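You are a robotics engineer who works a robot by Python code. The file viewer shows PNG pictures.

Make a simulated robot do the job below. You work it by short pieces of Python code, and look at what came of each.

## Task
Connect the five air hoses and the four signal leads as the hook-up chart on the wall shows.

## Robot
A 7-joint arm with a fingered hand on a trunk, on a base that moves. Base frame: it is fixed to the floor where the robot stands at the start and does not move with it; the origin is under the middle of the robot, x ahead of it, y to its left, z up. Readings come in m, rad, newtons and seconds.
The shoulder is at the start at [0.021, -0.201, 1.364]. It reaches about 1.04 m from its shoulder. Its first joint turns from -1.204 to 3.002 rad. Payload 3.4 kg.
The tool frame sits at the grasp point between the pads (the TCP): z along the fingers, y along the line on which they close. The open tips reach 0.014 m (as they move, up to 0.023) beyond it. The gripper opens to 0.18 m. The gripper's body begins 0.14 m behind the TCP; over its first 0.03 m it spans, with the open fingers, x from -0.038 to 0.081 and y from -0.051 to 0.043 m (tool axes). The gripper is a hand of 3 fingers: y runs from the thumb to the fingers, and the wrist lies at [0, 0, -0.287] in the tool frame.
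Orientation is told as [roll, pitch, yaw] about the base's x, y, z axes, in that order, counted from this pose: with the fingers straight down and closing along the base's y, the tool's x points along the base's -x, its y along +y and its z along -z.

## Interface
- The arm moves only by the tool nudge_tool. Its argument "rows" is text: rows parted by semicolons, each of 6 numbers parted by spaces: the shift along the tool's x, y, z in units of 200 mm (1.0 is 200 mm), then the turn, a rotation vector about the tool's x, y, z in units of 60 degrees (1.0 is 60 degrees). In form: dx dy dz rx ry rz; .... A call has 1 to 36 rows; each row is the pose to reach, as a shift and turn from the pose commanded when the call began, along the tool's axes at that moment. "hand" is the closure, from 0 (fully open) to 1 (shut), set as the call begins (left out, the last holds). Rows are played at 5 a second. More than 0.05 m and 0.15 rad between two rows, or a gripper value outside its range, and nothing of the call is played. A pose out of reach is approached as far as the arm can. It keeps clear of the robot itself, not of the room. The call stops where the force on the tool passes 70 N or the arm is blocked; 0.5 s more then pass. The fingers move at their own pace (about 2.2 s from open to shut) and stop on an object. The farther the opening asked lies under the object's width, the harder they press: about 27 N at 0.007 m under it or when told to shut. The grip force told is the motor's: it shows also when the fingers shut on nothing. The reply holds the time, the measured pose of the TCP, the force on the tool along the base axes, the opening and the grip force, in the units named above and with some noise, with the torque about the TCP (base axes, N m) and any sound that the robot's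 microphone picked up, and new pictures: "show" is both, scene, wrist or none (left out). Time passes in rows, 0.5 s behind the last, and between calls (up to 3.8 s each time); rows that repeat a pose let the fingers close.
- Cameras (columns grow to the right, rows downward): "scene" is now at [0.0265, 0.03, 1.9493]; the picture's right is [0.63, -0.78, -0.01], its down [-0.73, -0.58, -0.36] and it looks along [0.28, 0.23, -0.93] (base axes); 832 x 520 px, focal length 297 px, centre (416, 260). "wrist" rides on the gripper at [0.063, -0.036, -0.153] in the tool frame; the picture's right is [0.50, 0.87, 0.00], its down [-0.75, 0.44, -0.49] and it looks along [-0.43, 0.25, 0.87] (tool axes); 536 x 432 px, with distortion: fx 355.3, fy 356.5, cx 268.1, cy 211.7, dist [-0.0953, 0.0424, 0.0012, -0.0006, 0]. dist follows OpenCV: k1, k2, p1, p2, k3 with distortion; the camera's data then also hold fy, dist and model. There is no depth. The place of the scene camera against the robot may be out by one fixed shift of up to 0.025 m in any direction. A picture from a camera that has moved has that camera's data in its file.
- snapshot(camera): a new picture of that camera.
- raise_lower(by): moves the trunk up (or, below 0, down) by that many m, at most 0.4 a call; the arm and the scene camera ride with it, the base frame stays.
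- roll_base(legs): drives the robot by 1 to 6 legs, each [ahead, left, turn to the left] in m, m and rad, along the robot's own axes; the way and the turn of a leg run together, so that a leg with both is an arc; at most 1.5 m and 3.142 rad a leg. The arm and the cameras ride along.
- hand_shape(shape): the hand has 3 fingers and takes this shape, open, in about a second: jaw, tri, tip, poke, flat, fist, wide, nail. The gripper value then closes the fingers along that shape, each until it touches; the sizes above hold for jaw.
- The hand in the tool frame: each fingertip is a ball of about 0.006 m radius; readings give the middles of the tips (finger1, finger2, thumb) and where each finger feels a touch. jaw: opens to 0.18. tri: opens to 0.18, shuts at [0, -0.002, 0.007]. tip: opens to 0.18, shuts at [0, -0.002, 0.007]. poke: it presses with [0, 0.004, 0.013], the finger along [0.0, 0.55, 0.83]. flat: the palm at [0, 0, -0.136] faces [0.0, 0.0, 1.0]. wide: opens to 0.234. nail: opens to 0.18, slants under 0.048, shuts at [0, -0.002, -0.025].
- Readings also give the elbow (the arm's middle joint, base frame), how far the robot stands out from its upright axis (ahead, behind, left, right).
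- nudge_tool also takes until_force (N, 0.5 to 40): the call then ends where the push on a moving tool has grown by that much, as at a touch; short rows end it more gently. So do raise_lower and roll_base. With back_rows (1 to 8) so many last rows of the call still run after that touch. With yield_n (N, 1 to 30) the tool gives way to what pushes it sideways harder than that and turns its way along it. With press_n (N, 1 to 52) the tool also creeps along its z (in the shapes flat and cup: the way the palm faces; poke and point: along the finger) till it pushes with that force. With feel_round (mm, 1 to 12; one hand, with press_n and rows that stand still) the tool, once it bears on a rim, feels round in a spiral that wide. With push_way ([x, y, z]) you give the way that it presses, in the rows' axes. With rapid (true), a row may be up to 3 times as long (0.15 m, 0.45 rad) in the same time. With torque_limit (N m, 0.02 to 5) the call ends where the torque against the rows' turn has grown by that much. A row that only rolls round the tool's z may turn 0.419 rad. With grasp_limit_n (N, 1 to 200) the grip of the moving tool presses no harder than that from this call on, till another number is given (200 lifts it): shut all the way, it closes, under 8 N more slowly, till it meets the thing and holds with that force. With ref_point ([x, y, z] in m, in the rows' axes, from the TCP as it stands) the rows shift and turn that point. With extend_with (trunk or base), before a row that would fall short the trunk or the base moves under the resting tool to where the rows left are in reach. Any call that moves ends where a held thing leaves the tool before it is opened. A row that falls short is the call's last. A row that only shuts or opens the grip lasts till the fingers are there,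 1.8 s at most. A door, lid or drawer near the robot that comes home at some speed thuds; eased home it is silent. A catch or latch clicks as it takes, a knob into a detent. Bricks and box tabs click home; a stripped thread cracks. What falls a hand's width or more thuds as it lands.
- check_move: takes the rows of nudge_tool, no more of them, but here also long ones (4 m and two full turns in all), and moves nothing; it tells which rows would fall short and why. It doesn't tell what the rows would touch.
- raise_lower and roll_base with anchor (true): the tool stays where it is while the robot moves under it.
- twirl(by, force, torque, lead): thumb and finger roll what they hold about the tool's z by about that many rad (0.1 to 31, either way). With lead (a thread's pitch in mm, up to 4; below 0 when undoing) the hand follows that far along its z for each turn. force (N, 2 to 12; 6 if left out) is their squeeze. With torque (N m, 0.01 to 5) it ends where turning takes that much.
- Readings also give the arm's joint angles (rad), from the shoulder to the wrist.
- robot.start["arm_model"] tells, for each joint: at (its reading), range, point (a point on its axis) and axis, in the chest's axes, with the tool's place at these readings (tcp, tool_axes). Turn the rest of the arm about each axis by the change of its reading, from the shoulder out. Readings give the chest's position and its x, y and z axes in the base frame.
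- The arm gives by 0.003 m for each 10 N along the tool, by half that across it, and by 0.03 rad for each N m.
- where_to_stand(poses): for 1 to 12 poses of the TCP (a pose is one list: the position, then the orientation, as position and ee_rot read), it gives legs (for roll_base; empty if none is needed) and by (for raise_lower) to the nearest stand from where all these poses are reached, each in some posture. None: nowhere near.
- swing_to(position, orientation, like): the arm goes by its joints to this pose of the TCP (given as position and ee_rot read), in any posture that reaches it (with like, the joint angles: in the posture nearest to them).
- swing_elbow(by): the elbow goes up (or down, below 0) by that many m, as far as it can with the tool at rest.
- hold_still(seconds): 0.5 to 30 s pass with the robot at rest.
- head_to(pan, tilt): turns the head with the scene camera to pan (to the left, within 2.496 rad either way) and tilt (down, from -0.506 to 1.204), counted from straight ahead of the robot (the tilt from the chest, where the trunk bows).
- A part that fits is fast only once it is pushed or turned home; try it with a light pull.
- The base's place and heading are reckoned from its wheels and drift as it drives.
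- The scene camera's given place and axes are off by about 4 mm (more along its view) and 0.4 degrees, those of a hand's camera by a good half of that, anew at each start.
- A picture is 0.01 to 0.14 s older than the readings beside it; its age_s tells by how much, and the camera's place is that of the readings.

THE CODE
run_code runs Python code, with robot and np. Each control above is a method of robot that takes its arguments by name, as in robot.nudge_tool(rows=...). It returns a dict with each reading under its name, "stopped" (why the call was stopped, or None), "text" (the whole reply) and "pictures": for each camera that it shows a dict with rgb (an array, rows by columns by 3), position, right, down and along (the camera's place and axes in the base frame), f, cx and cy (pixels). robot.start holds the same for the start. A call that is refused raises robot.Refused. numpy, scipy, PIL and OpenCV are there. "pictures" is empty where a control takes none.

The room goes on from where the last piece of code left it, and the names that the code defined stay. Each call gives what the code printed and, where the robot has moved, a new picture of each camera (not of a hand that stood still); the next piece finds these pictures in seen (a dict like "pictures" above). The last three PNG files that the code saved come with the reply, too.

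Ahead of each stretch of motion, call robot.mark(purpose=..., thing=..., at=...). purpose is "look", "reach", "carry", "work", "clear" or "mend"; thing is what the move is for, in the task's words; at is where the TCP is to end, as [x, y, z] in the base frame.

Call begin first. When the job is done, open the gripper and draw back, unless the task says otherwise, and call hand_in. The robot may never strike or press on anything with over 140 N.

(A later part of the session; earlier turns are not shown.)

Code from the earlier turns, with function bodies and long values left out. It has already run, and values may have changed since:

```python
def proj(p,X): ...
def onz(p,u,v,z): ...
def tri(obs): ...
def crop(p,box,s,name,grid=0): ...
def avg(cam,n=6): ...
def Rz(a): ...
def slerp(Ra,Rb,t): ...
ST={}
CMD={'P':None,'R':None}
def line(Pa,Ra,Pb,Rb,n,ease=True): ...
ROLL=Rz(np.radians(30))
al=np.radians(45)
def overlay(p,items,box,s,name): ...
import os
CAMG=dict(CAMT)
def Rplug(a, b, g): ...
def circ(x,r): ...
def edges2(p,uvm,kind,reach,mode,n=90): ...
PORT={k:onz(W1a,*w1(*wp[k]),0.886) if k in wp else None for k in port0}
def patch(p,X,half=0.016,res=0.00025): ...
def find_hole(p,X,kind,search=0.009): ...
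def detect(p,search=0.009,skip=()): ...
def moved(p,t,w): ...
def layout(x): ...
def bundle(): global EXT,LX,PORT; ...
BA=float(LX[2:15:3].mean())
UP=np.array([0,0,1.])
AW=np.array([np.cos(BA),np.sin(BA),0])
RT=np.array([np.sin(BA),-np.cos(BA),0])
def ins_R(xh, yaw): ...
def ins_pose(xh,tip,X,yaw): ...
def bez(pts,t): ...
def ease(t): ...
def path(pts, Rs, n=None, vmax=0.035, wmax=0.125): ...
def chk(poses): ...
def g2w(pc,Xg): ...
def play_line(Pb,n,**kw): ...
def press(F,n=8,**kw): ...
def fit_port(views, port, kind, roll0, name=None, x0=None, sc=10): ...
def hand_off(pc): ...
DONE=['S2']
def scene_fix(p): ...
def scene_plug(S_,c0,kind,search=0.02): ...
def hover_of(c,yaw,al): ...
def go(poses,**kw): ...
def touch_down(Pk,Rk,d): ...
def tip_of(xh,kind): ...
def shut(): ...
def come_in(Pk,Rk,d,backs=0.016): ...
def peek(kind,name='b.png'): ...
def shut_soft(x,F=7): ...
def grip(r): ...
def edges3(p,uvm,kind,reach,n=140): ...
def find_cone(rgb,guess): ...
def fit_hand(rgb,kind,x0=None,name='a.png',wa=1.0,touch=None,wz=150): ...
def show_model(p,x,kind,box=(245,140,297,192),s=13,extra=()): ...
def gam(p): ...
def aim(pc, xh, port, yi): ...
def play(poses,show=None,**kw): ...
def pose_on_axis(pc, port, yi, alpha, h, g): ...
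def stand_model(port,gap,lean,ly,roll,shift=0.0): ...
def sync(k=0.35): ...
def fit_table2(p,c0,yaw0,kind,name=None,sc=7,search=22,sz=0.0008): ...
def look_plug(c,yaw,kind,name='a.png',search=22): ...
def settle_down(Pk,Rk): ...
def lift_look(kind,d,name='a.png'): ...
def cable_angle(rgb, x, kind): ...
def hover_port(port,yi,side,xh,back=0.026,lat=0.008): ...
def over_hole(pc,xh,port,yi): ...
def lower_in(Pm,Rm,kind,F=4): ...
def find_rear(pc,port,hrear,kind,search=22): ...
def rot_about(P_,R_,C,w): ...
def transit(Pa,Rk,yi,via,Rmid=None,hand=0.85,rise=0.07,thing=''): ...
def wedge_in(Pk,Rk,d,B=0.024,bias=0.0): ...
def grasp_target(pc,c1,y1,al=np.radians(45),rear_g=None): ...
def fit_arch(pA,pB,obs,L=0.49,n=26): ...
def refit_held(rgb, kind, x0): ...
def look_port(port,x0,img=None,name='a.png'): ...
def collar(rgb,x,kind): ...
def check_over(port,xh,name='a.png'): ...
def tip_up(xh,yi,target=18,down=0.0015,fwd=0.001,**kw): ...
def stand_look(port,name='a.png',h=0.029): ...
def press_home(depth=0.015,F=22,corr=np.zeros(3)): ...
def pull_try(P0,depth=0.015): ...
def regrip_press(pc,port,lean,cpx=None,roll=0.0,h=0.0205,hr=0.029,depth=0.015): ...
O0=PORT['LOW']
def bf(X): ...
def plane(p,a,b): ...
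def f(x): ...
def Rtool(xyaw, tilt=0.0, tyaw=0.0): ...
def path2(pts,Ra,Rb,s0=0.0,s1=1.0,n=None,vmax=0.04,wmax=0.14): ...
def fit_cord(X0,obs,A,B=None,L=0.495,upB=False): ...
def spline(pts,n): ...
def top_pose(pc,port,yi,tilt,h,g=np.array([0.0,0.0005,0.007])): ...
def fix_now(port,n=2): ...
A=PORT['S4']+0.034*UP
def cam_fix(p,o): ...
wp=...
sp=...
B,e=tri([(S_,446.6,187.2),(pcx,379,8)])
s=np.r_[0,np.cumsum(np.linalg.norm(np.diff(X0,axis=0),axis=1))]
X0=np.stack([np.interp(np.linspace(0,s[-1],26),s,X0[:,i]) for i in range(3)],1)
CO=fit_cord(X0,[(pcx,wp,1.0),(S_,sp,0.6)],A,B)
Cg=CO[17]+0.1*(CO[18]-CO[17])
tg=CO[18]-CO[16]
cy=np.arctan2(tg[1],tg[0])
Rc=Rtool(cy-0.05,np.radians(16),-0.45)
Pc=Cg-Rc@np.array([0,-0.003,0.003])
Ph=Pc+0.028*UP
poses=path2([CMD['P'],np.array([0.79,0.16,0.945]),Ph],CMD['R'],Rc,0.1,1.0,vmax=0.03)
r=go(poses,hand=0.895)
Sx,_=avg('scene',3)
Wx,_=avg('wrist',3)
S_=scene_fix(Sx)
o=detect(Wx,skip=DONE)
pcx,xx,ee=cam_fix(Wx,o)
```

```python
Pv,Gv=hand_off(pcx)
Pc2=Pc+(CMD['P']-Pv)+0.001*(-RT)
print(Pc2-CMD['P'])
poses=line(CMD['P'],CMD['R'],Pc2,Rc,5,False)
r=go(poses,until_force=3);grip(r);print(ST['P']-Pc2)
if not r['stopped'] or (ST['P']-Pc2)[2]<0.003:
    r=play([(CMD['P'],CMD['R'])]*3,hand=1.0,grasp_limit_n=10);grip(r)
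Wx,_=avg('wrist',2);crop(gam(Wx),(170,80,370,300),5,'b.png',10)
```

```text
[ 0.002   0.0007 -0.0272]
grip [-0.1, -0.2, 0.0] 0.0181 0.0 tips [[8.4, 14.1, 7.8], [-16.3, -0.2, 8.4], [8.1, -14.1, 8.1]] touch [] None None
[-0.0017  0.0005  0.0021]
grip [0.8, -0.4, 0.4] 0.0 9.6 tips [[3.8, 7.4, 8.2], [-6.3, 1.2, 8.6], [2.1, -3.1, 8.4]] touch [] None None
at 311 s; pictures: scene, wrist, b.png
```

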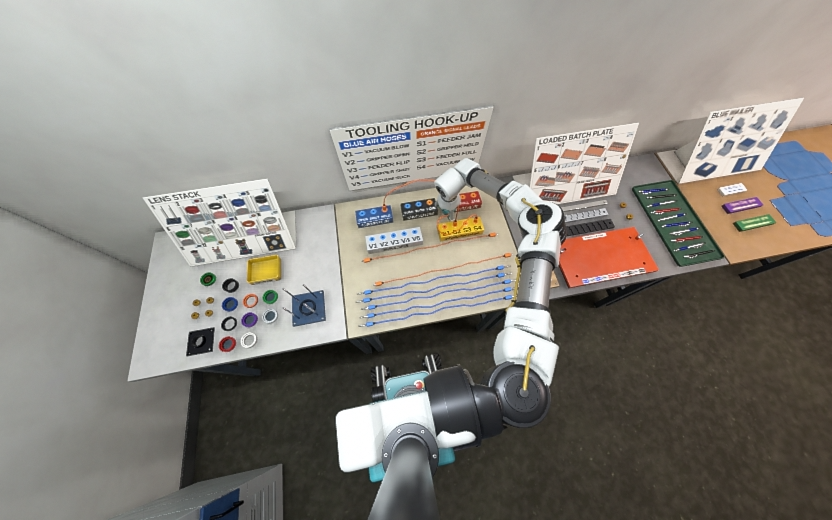

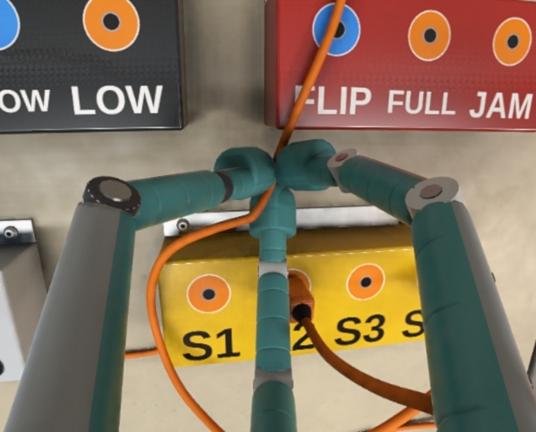

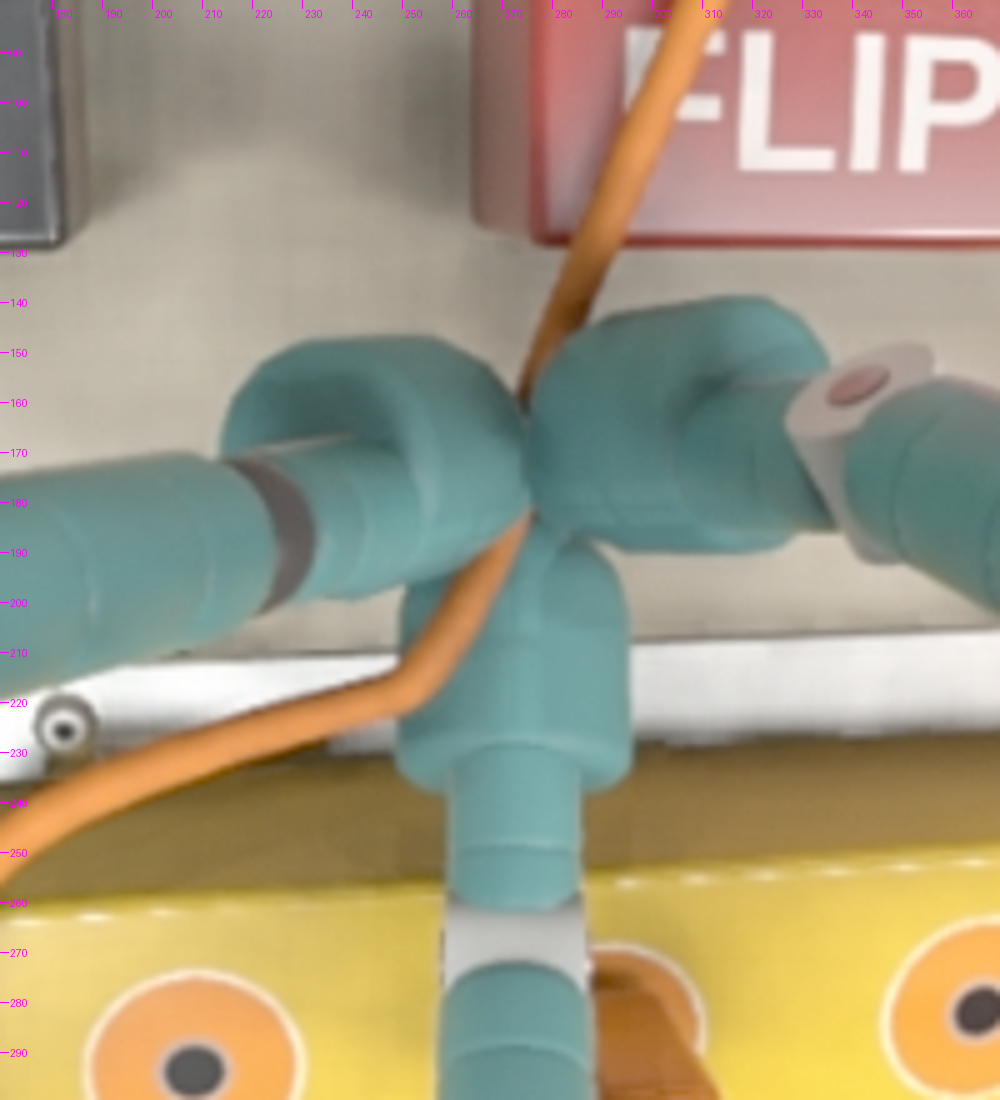

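```python
P0=CMD['P'].copy();R0_=CMD['R']
Pe=np.array([0.60,0.235,1.055])
Rb=Rtool(1.45,np.radians(20),1.3)
poses=path2([P0,P0+[-0.002,0.012,0.05],np.array([0.76,0.19,0.96]),np.array([0.66,0.19,1.03]),np.array([0.60,0.18,1.065]),Pe],R0_,Rb,0.35,1.0,vmax=0.03,wmax=0.145)
print(len(poses),[round(float(np.linalg.norm(p[0]-PORT['S4']-0.034*UP)),3) for p in poses][-4:])
robot.mark(purpose='mend',thing='lay the fallen VACUUM LOW plug on the open part of the table',at=list(Pe))
r=go(poses);sync();grip(r)
Sx,_=avg('scene',1);Wx,_=avg('wrist',1);S_=scene_fix(Sx)
crop(gam(Sx),(340,170,500,300),8,'a.png',10)
```

```text
26 [0.299, 0.304, 0.308, 0.311]
grip [-0.4, 0.0, -0.6] 0.0 9.9 tips [[2.0, 7.7, 8.3], [-7.0, 0.3, 8.4], [2.1, -3.1, 8.4]] touch [] None None
at 318 s; pictures: scene, wrist, a.png
```

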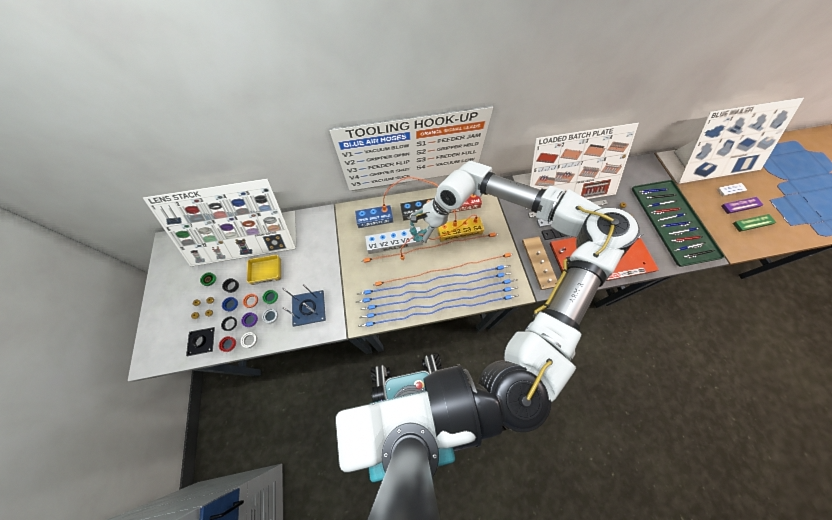

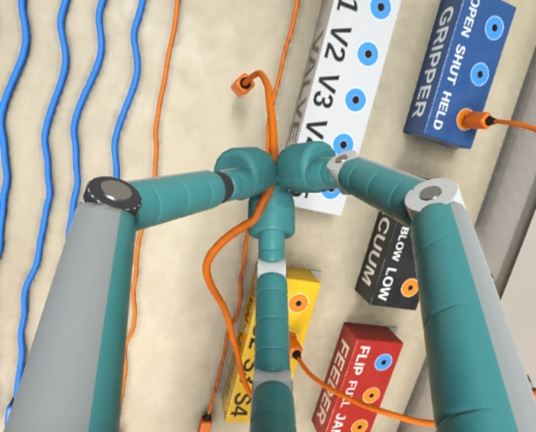

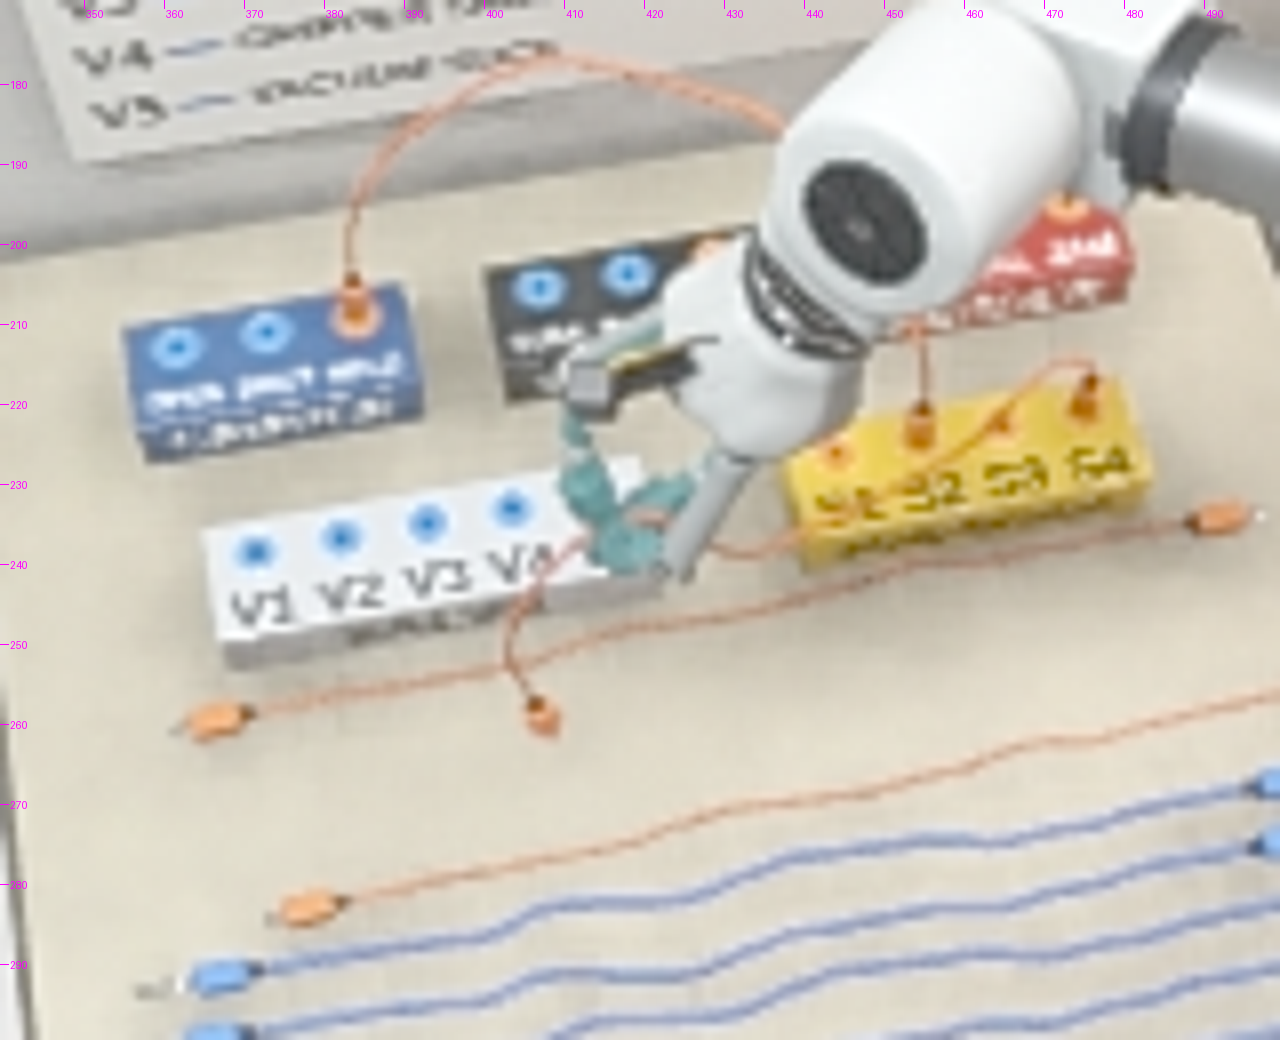

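```python
R_=CMD['R'];Rb=Rtool(1.2,np.radians(12),1.0)
pts=[CMD['P'],[0.604,0.243,1.04],[0.606,0.228,1.024],[0.609,0.18,1.0],[0.612,0.135,0.958],[0.614,0.122,0.92],[0.614,0.138,0.892],[0.613,0.16,0.877]]
ps=spline(pts,20);poses=[(p,slerp(R_,Rb,i/19)) for i,p in enumerate(ps)]
robot.mark(purpose='mend',thing='lay the fallen VACUUM LOW plug on the open part of the table',at=list(poses[-1][0]))
r=go(poses);grip(r);sync()
Sx,_=avg('scene',2);S_=scene_fix(Sx);crop(gam(Sx),(340,200,500,300),8,'a.png',10)
c,yy,sz=scene_plug(S_,np.array([0.565,0.32]),'o',0.03);print(c,yy+np.pi/2,sz,bf(c))
```

```text
grip [0.6, 0.6, -0.1] 0.0 9.9 tips [[2.0, 7.7, 8.3], [-7.0, 0.3, 8.4], [2.1, -3.1, 8.4]] touch [] None None
[0.5742 0.3167 0.857 ] 2.3637072356537807 [0.0105 0.019 ] [-0.2497  0.1799  0.857 ]
at 323 s; pictures: scene, wrist, a.png
```

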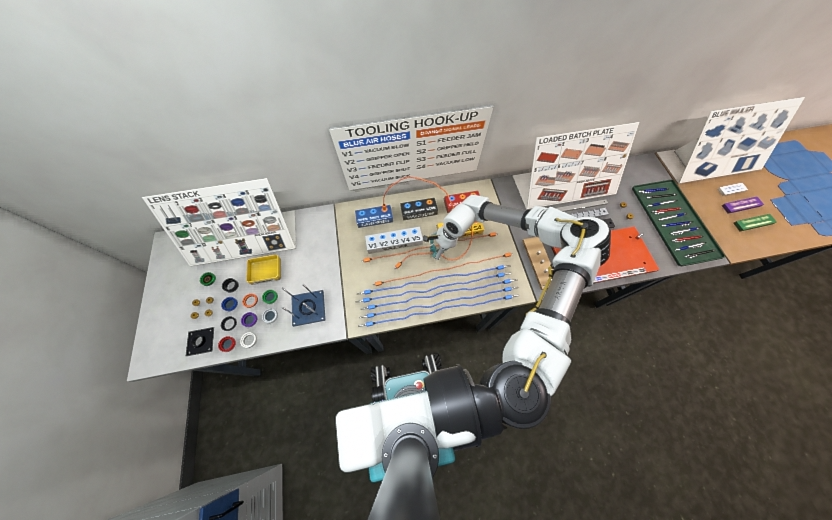

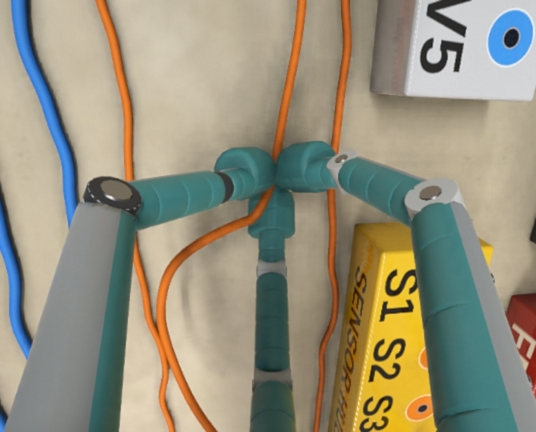

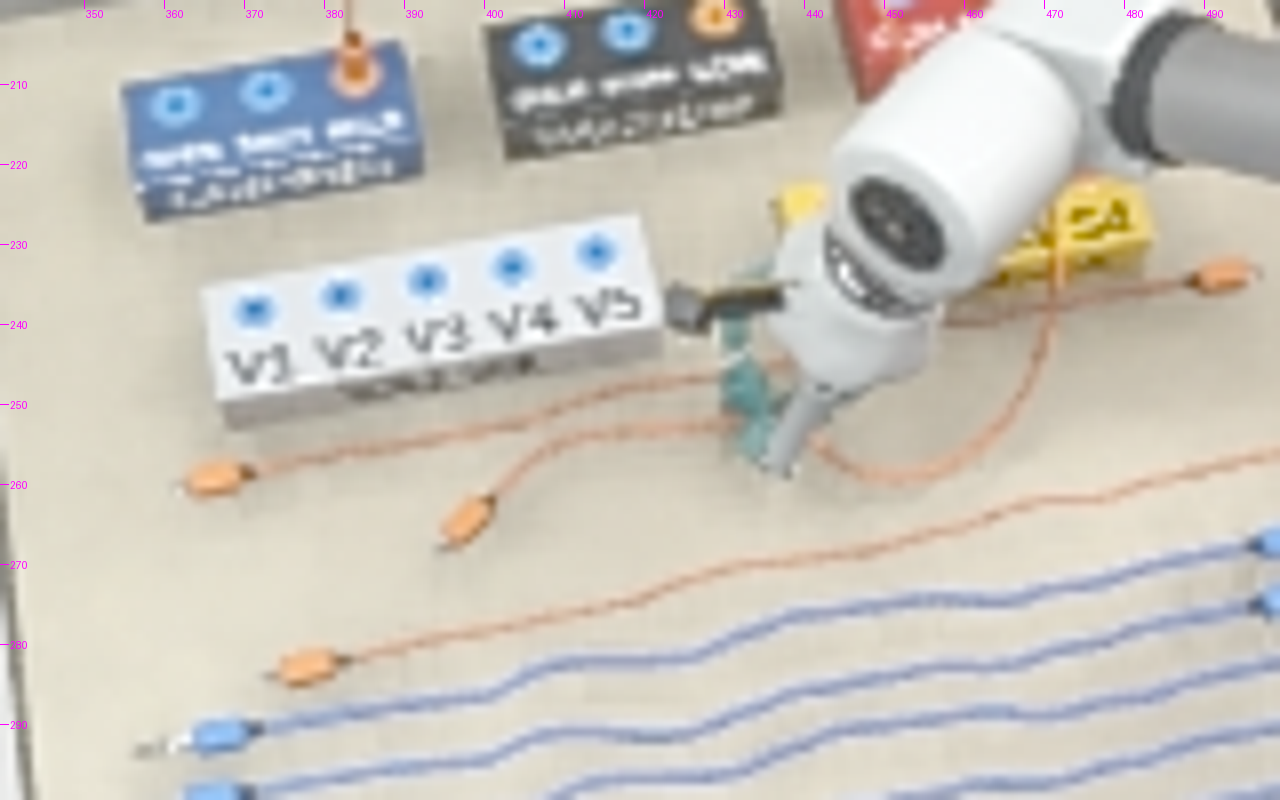

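```python
R_=CMD['R'];Pe=CMD['P']+[-0.022,0.016,0.0]
r=go(line(CMD['P'],R_,Pe,Rz(0.15)@R_,4));sync()
Sx,_=avg('scene',2);S_=scene_fix(Sx);c,yy,sz=scene_plug(S_,c+[-0.015,0.015,0],'o',0.03);print(c,yy+np.pi/2,sz,bf(c))
if bf(c)[0]<-0.265:
    P0=CMD['P'].copy();R_=CMD['R']
    robot.mark(purpose='reach',thing='free plug of the S4 signal lead',at=[c[0],c[1],0.87])
    yaw=min(yy+np.pi/2,2.35);Pa,Rk,Pk=hover_of(c,yaw,al)
    Rmid=Rtool(0.55,np.radians(15),1.5)
    rest=path([P0+0.004*UP,P0+[0,0,0.09],P0+[-0.02,0.05,0.11],Pa+[0.015,-0.025,0.05],Pa],[R_,Rmid,Rk],vmax=0.04,wmax=0.147)
    poses=[(P0,R_),(P0+0.004*UP,R_)]+rest
    print(len(poses));r=go(poses,hand=0.85);sync();grip(r)
    pc,c1,y1=look_plug(c,yaw,'o',search=35)
```

```text
[0.5632 0.3391 0.857 ] 2.154808432420508 [0.0107 0.0189] [-0.258   0.2034  0.857 ]
at 325 s; pictures: scene, wrist
```

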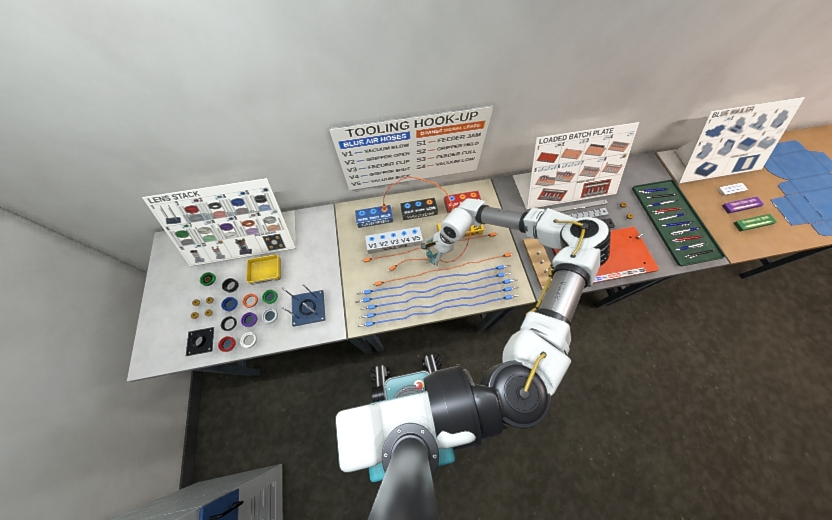

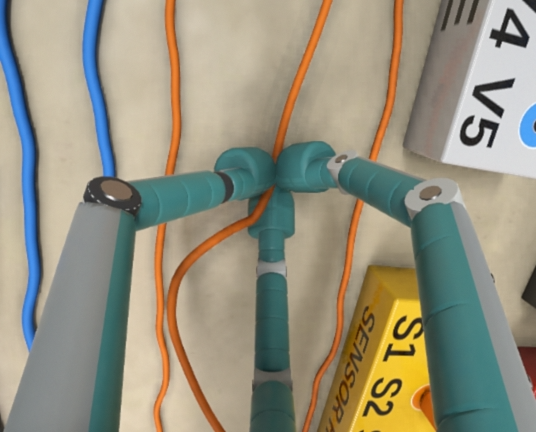

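```python
BLK=[(-0.175,-0.109,0.067,0.287),(-0.175,-0.109,-0.19,-0.010),(-0.044,0.019,-0.027,0.123),(-0.044,0.019,-0.223,-0.073),(-0.044,0.019,0.168,0.318)]
def hand_balls(r):
    B=[];N=[]
    for nm,a in (('f1',np.radians(60)),('f2',np.pi),('th',np.radians(-60))):
        u=np.array([np.cos(a),np.sin(a),0]);pt=lambda rho,z:u*rho+[0,0,z]
        nose,dip,kn,base=pt(r,0.007),pt(r+0.019,-0.024),pt(0.053+0.72*(r-0.0047),-0.068),pt(0.033,-0.135)
        B.append(np.r_[nose,0.006]);N.append(nm+' nose')
        for s in (0.2,0.4,0.6): B.append(np.r_[nose+(dip-nose)*s,0.0112]);N.append(nm+' thimble')
        for s in np.linspace(0,1,6): B.append(np.r_[dip+(kn-dip)*s,0.007+0.002*s]);N.append(nm+' mid')
        for s in np.linspace(0.2,1,5): B.append(np.r_[kn+(base-kn)*s,0.010]);N.append(nm+' prox')
    B+= [[0,0,-0.16,0.046],[0,0,-0.21,0.046],[0,0,-0.27,0.055],[0.0726,0,-0.162,0.018]];N+=['palm','palm','wrist','camera']
    return np.array(B),N
def clearance(P,R,r=0.020,skip=(),plugs=None,verbose=False):
    B,N=hand_balls(r);X=P+B[:,:3]@(R@ROLL.T).T;Y=np.c_[(X-O0)@AW,(X-O0)@(-RT),X[:,2]]
    boxes=[(np.array([a,c,0.8]),np.array([b,d,0.8917]),'block') for a,b,c,d in BLK]+[(np.array([0.1005,-1,0.8]),np.array([0.3,1,2]),'wall')]
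    for k in (DONE if plugs is None else plugs):
        if k in skip: continue
        q=bf(PORT[k]);boxes+=[(q+[-0.009,-0.009,0],q+[0.009,0.009,0.026],k),(q+[-0.004,-0.004,0],q+[0.004,0.004,0.036],k+' collar')]
    best=(9,'')
    for lo,hi,nm in boxes:
        dd=np.linalg.norm(np.maximum(0,np.maximum(lo-Y,Y-hi)),axis=1)-B[:,3];i=np.argmin(dd)
        if dd[i]<best[0]: best=(round(float(dd[i]),4),N[i]+' / '+nm)
    return best
for a_ in (45,48,51):
    for yw in (2.15,2.05):
        Pa,Rk,Pk=hover_of(c,yw,np.radians(a_));print(a_,yw,Pk.round(4),clearance(Pk,Rk),clearance(Pk-0.012*np.array([np.cos(yw),np.sin(yw),0])+0.002*UP,Rk))
```

```text
45 2.15 [0.5657 0.3338 0.8694] (-0.0058, 'th mid / block') (-0.0063, 'th mid / block')
45 2.05 [0.5651 0.3336 0.8694] (-0.0032, 'th mid / block') (-0.0038, 'th mid / block')
48 2.15 [0.5654 0.3343 0.8694] (-0.0022, 'th mid / block') (-0.0037, 'th mid / block')
48 2.05 [0.5649 0.3341 0.8694] (-0.0002, 'th mid / block') (-0.0001, 'th mid / block')
51 2.15 [0.5651 0.3347 0.8693] (0.0015, 'th mid / block') (-0.0006, 'th mid / block')
51 2.05 [0.5646 0.3346 0.8693] (0.0031, 'th mid / block') (0.0027, 'th mid / block')
at 325 s; pictures: none, as the robot has not moved
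```

```python
P0=CMD['P'].copy();R_=CMD['R']
robot.mark(purpose='reach',thing='free plug of the S4 signal lead',at=[c[0],c[1],0.87])
yaw=2.1;Pa,Rk,Pk=hover_of(c,yaw,np.radians(50))
Rmid=Rtool(0.3,np.radians(15),1.5)
rest=path([P0+0.004*UP,P0+[0,0,0.09],P0+[-0.01,0.05,0.11],Pa+[0.015,-0.025,0.05],Pa],[R_,Rmid,Rk],vmax=0.04,wmax=0.147)
poses=[(P0,R_),(P0+0.004*UP,R_)]+rest
print(len(poses),min(clearance(*p) for p in poses));r=go(poses,hand=0.85);sync();grip(r)
pc,c1,y1=look_plug(c,yaw,'o',search=35);print(bf(c1))
```

```text
30 (0.0272, 'th mid / block')
grip [0.0, 0.1, 0.2] 0.0283 0.1 tips [[9.0, 17.9, 7.1], [-19.8, 1.1, 7.1], [9.3, -17.1, 7.8]] touch [] None None
plug [0.5607 0.3403 0.857 ] 2.067 res 0.39 10 ports ['V1']
[-0.2603  0.2049  0.857 ]
at 332 s; pictures: scene, wrist, a.png
```

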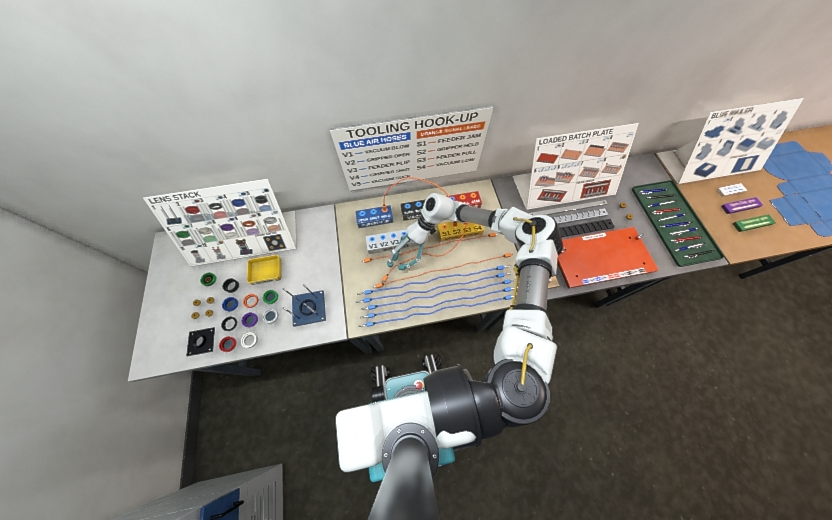

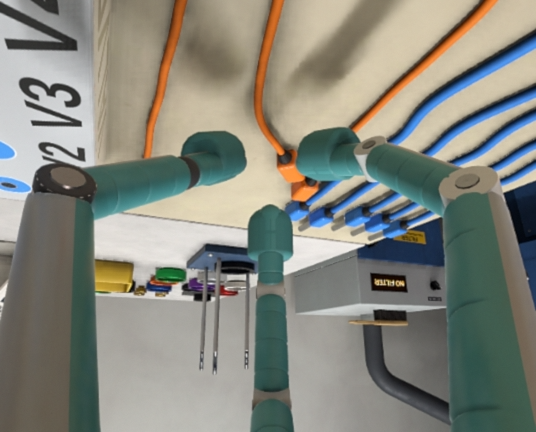

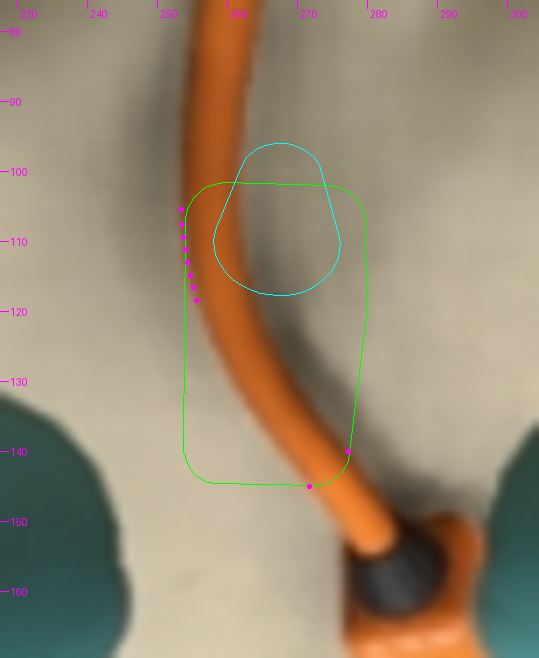

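```python
Sx,_=avg('scene',3);S_=scene_fix(Sx);crop(gam(Sx),(350,240,430,300),14,'b.png',5)
c=onz(pc,284.5,157,0.857)+0.013*np.array([np.cos(2.3),np.sin(2.3),0]);print(c)
pc,c1,y1=look_plug(c,2.3,'o',search=8);print(bf(c1))
print('o4L rear',onz(pc,310,182,0.857))
```

```text
[0.5223 0.3766 0.857 ]
plug [0.5204 0.3757 0.8569] 2.466 res 0.15 35 ports ['V1']
[-0.2962  0.2448  0.8569]
o4L rear [0.4926 0.3897 0.857 ]
at 332 s; pictures: b.png, a.png
```

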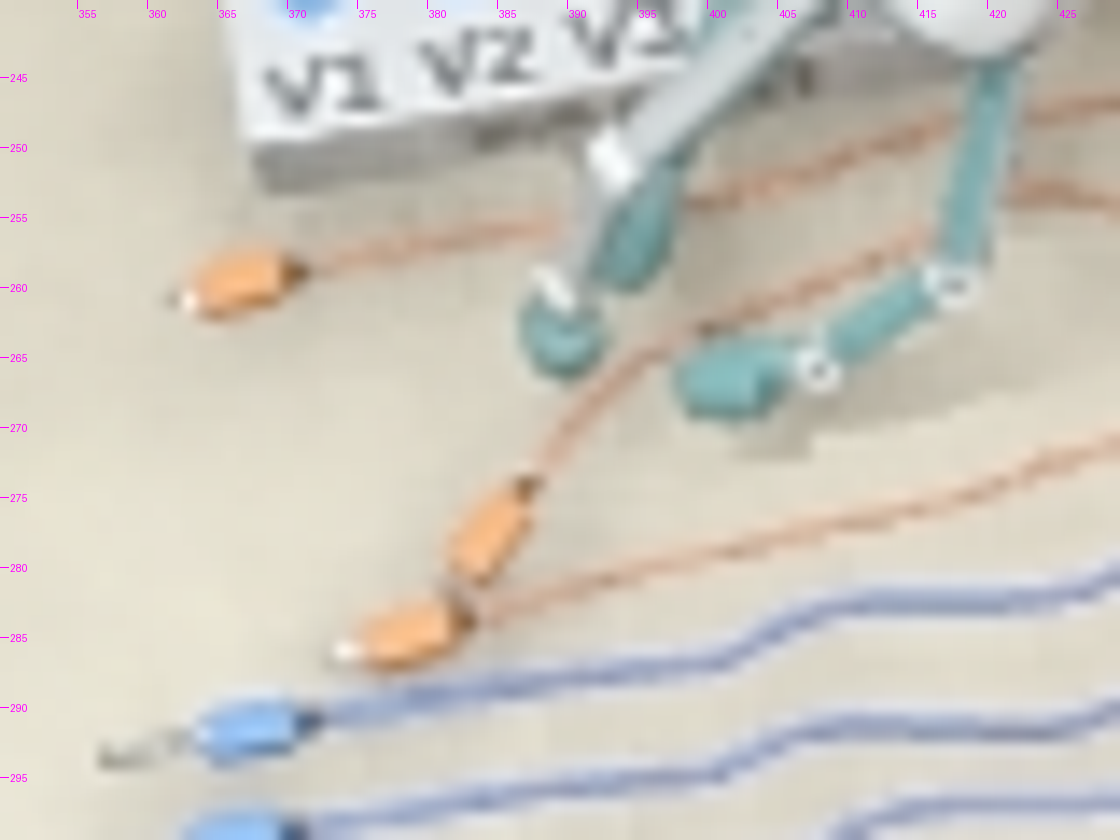

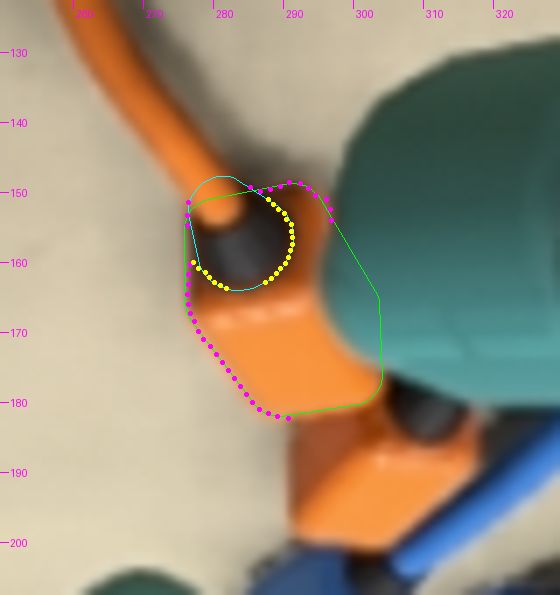

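```python
Pk,Rk,d=grasp_target(pc,c1,y1-0.04);print(clearance(Pk,Rk))
robot.mark(purpose='reach',thing='free plug of the S4 signal lead',at=list(Pk))
Pa=Pk-0.02*d+0.022*UP
poses=line(CMD['P'],CMD['R'],Pa,Rk,4);print(chk(poses+[(Pk,Rk)]))
r=go(poses);sync()
pc,c1,y1=look_plug(c1,y1,'o',search=10)
Pk,Rk,d=grasp_target(pc,c1,y1-0.03)
r,ok=wedge_in(Pk,Rk,d,B=0.016)
x=peek('o')
```

```text
(0.018, 'th mid / block')
every row is in reach
plug [0.5185 0.3766 0.8554] 2.457 res 0.09 42 ports []
stop stopped in row 11: of 11 off [ 0.0002 -0.0003 -0.0001] [None, None, [0.0045, -0.0212, 0.0139]] True
before shut: rear [ 0.0175  0.0016 -0.0006] [47.6  2.7 -0.7] 0.14 82 33
at 337 s; pictures: scene, wrist, a.png, b.png
```

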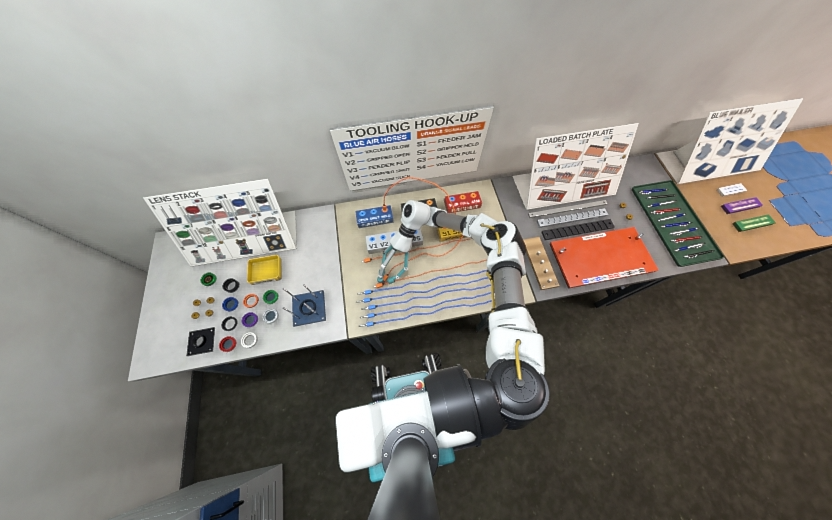

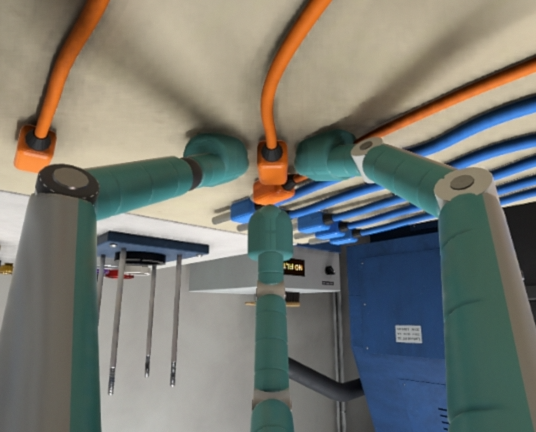

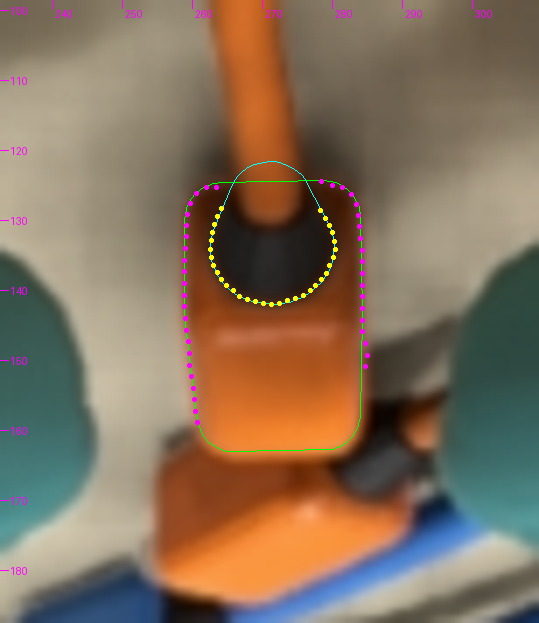

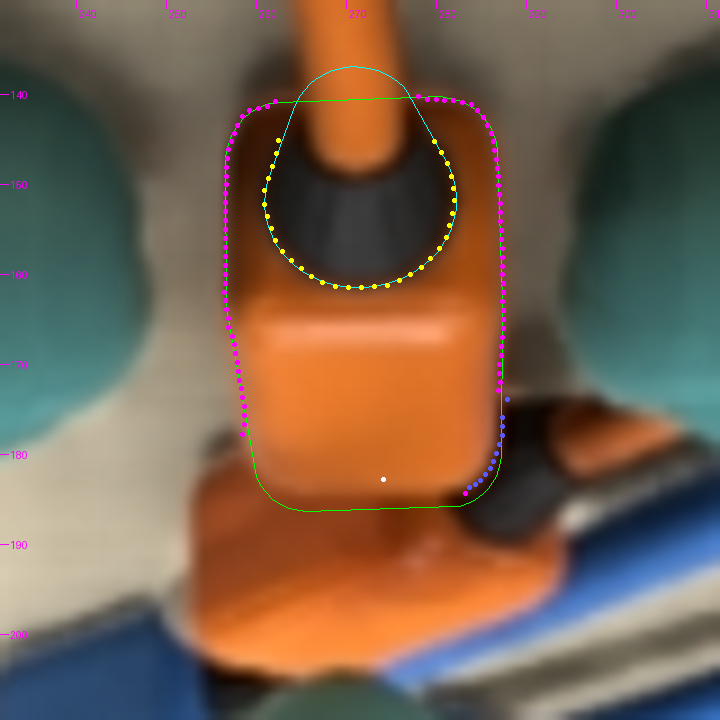

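```python
def shut_part(x,d,F=9,hand=0.95,v0=154.3):
    P0=CMD['P'].copy();R_=CMD['R'];G=R_@ROLL.T
    v=proj(CAMG,x[:3])[0][1];fw=np.clip((v-v0)/0.87*0.001,-0.005,0.005)
    sh=G[:,1]*(x[1]-0.0012)+d*fw;print('shift',sh)
    if np.linalg.norm(sh)>0.0012: play([(P0+sh+0.0005*UP,R_)])
    r=play([(P0+sh-h*UP,R_) for h in (0.001,0.002,0.0025,0.0025,0.0025)],hand=hand,grasp_limit_n=F)
    grip(r);return r
r=shut_part(x,d)
robot.mark(purpose='carry',thing='S4 signal lead plug to VACUUM LOW',at=list(PORT['LOW']+0.025*UP))
xh,Wb=lift_look('o',d)
```

```text
shift [ 0.0019 -0.0022  0.    ]
grip [-0.8, 0.5, 3.4] 0.0142 8.9 tips [[3.0, 12.2, 7.1], [-6.9, 0.4, 4.7], [6.4, -9.7, 6.0]] touch [[3.3, 7.0, 7.1], [-6.0, 1.2, 11.0], [5.8, -5.8, 5.7]] None None
grip [0.2, 0.6, 0.5] 0.0137 7.5 tips [[5.7, 10.1, 6.6], [-6.0, 1.2, 4.3], [6.0, -11.4, 6.9]] touch [[5.4, 6.9, 6.9], [-3.4, 1.1, 8.6], [6.3, -6.7, 6.5]] None None
held [ 0.0161  0.0009 -0.0064] [37.2  0.5 -1.8] [-0.0056  0.0013  0.0223] [np.float64(0.27800445314157685), 21, 33]
at 340 s; pictures: scene, wrist, a.png
```

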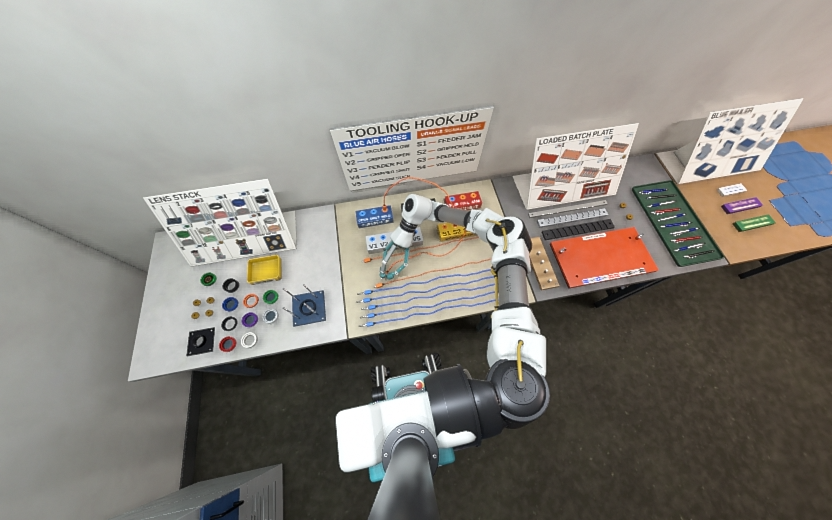

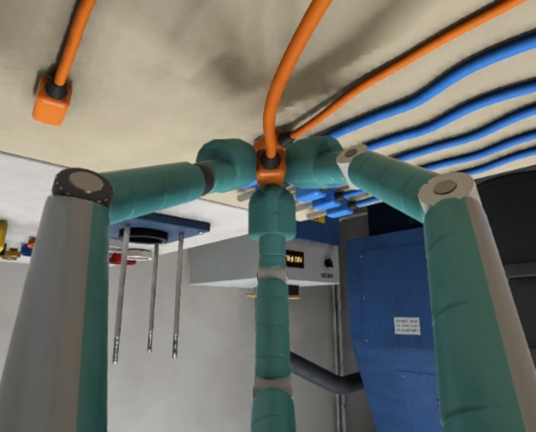

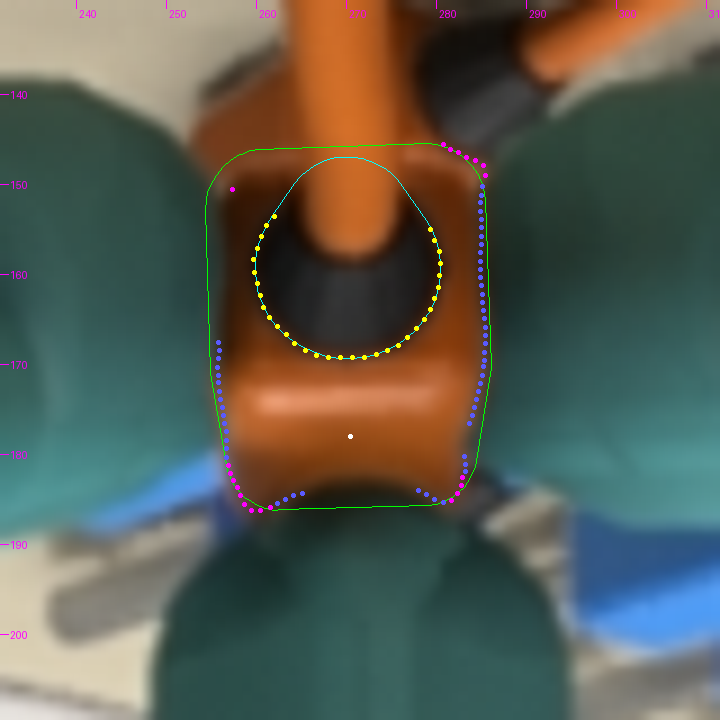

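```python
# put the rear back on its own sight ray at the usual depth
def at_depth(x,z=0.0015):
    x=x.copy();v=x[:3]-CAMG['position'];x[:3]=CAMG['position']+v*(z-CAMG['position'][2])/v[2];return x
xh=at_depth(xh);print(xh)
port='LOW';yi=BA-0.35
Ph,Rh,Pin=hover_port(port,yi,-1,xh,back=0.022)
P0=CMD['P']
poses=path2([P0,P0+[0.01,-0.03,0.08],np.array([0.68,0.25,0.99]),Ph+[-0.04,0.012,0.025],Ph],CMD['R'],Rh,0.05,0.8,vmax=0.035,wmax=0.14)
print(len(poses),min(clearance(*p,r=0.012) for p in poses));r=go(poses);sync();grip(r)
Wa,o,pc,xh,tp,tw,ax=look_port(port,xh)
```

```text
[ 0.0131  0.001   0.0015  0.6494  0.0091 -0.0311  0.0045]
19 (0.0239, 'f2 thimble / block')
grip [0.3, 0.2, 0.2] 0.0137 8.7 tips [[5.7, 10.1, 6.6], [-5.3, 0.3, 4.9], [6.9, -11.4, 5.9]] touch [[5.3, 6.1, 6.3], [-0.1, 1.2, 7.4], [6.0, -6.7, 7.6]] None None
in hand [0.0148 0.0012 0.0009] [39.3 -3.  -0.2] res 0.73 6 29 | ports ['S1', 'S3'] [ 0.0016  0.0016  0.0005 -0.0002 -0.0014 -0.0012] 0.12 
 tip-port [-0.0218  0.0007  0.0181] axis [-0.0235  0.0618 -0.9978]
at 345 s; pictures: scene, wrist, a.png
```

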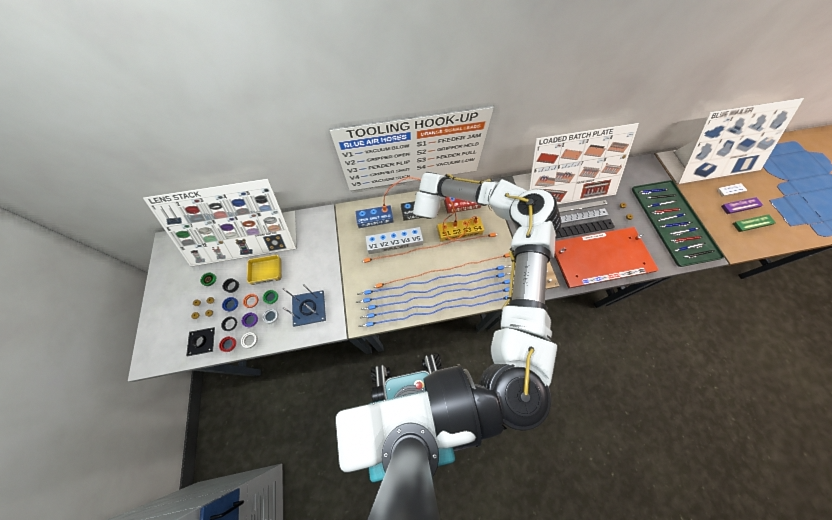

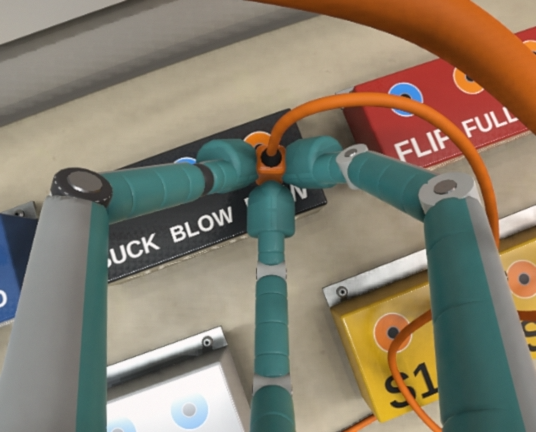

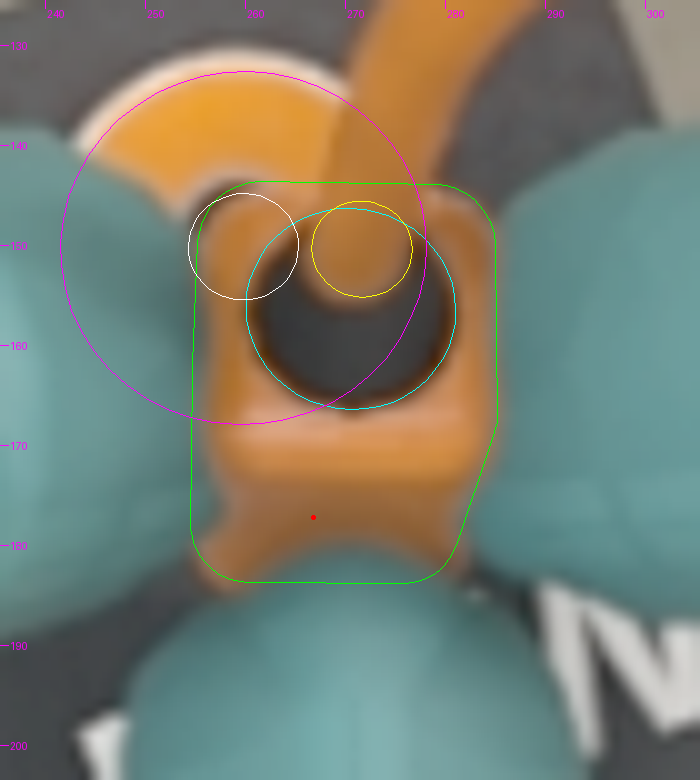

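```python
o['LOW']=np.array([259.2,148.9]);pc,xx,ee=cam_fix(Wa,o);print(list(o),xx,ee)
Pm,Rm=aim(pc,xh,port,yi)
r=go(path([CMD['P'],Pm+0.016*UP,Pm+0.004*UP],[CMD['R'],Rm],n=4));grip(r)
err,z,o,pc=check_over(port,xh)
```

```text
['S1', 'S3', 'LOW'] [ 0.0013  0.0016 -0.0005 -0.0018 -0.0006  0.0006] 0.49772969453130145
grip [-0.2, -0.1, -0.8] 0.0137 8.6 tips [[5.7, 10.1, 6.6], [-5.3, 0.3, 4.9], [6.9, -11.4, 5.9]] touch [[5.6, 7.1, 6.7], [-0.7, 0.8, 8.2], [6.7, -7.4, 7.2]] None None
over hole: err [ 0.0001 -0.0011  0.0046] collar shift px [0.11 0.07] ports ['S1', 'FLIP', 'FULL'] 0.11
at 347 s; pictures: scene, wrist, a.png
```

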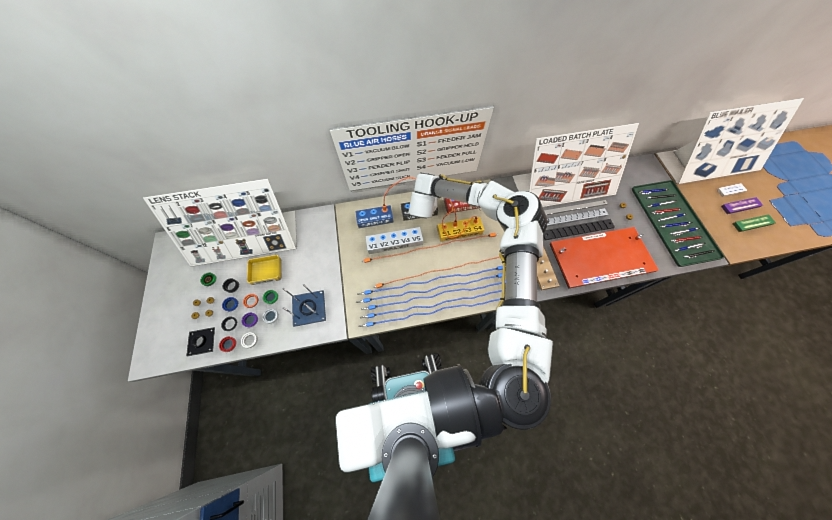

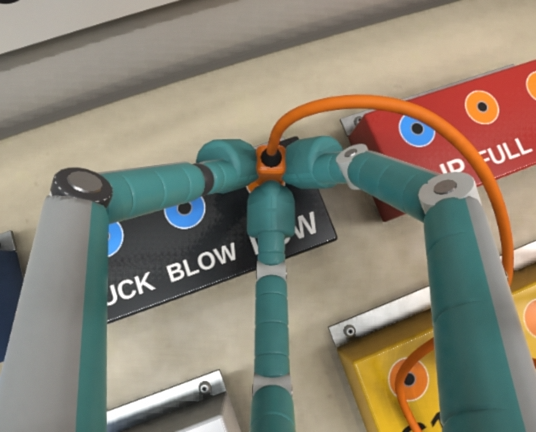

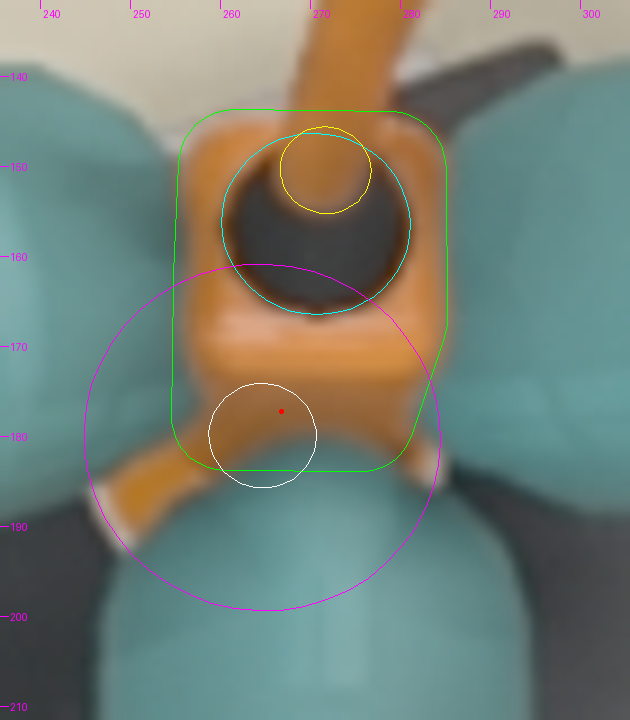

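```python
Pm=Pm-np.r_[err[:2],0]*0.9
r,dep=lower_in(Pm,Rm,'o',2.5)
Wx,_=avg('wrist',2);print(collar(Wx['rgb'],xh,'o'));show_model(gam(Wx),xh,'o',box=(236,132,306,212),s=9).save('a.png');os.remove('t.png')
```

```text
depth 0.0059 lat [ 0.002  -0.0001]
grip [0.0, -0.3, -0.6] 0.0153 8.7 tips [[5.7, 10.1, 6.6], [-3.0, 0.8, 2.5], [6.9, -11.4, 5.9]] touch [[5.4, 6.6, 7.0], [1.0, 0.3, 6.0], [6.3, -6.9, 6.1]] stopped in row 8: the force on the tool changed by as much as was asked; the commanded pose now lies on the row's line, as far along as the tool got None
[-0.0626  1.3312]
at 349 s; pictures: scene, wrist, a.png
```

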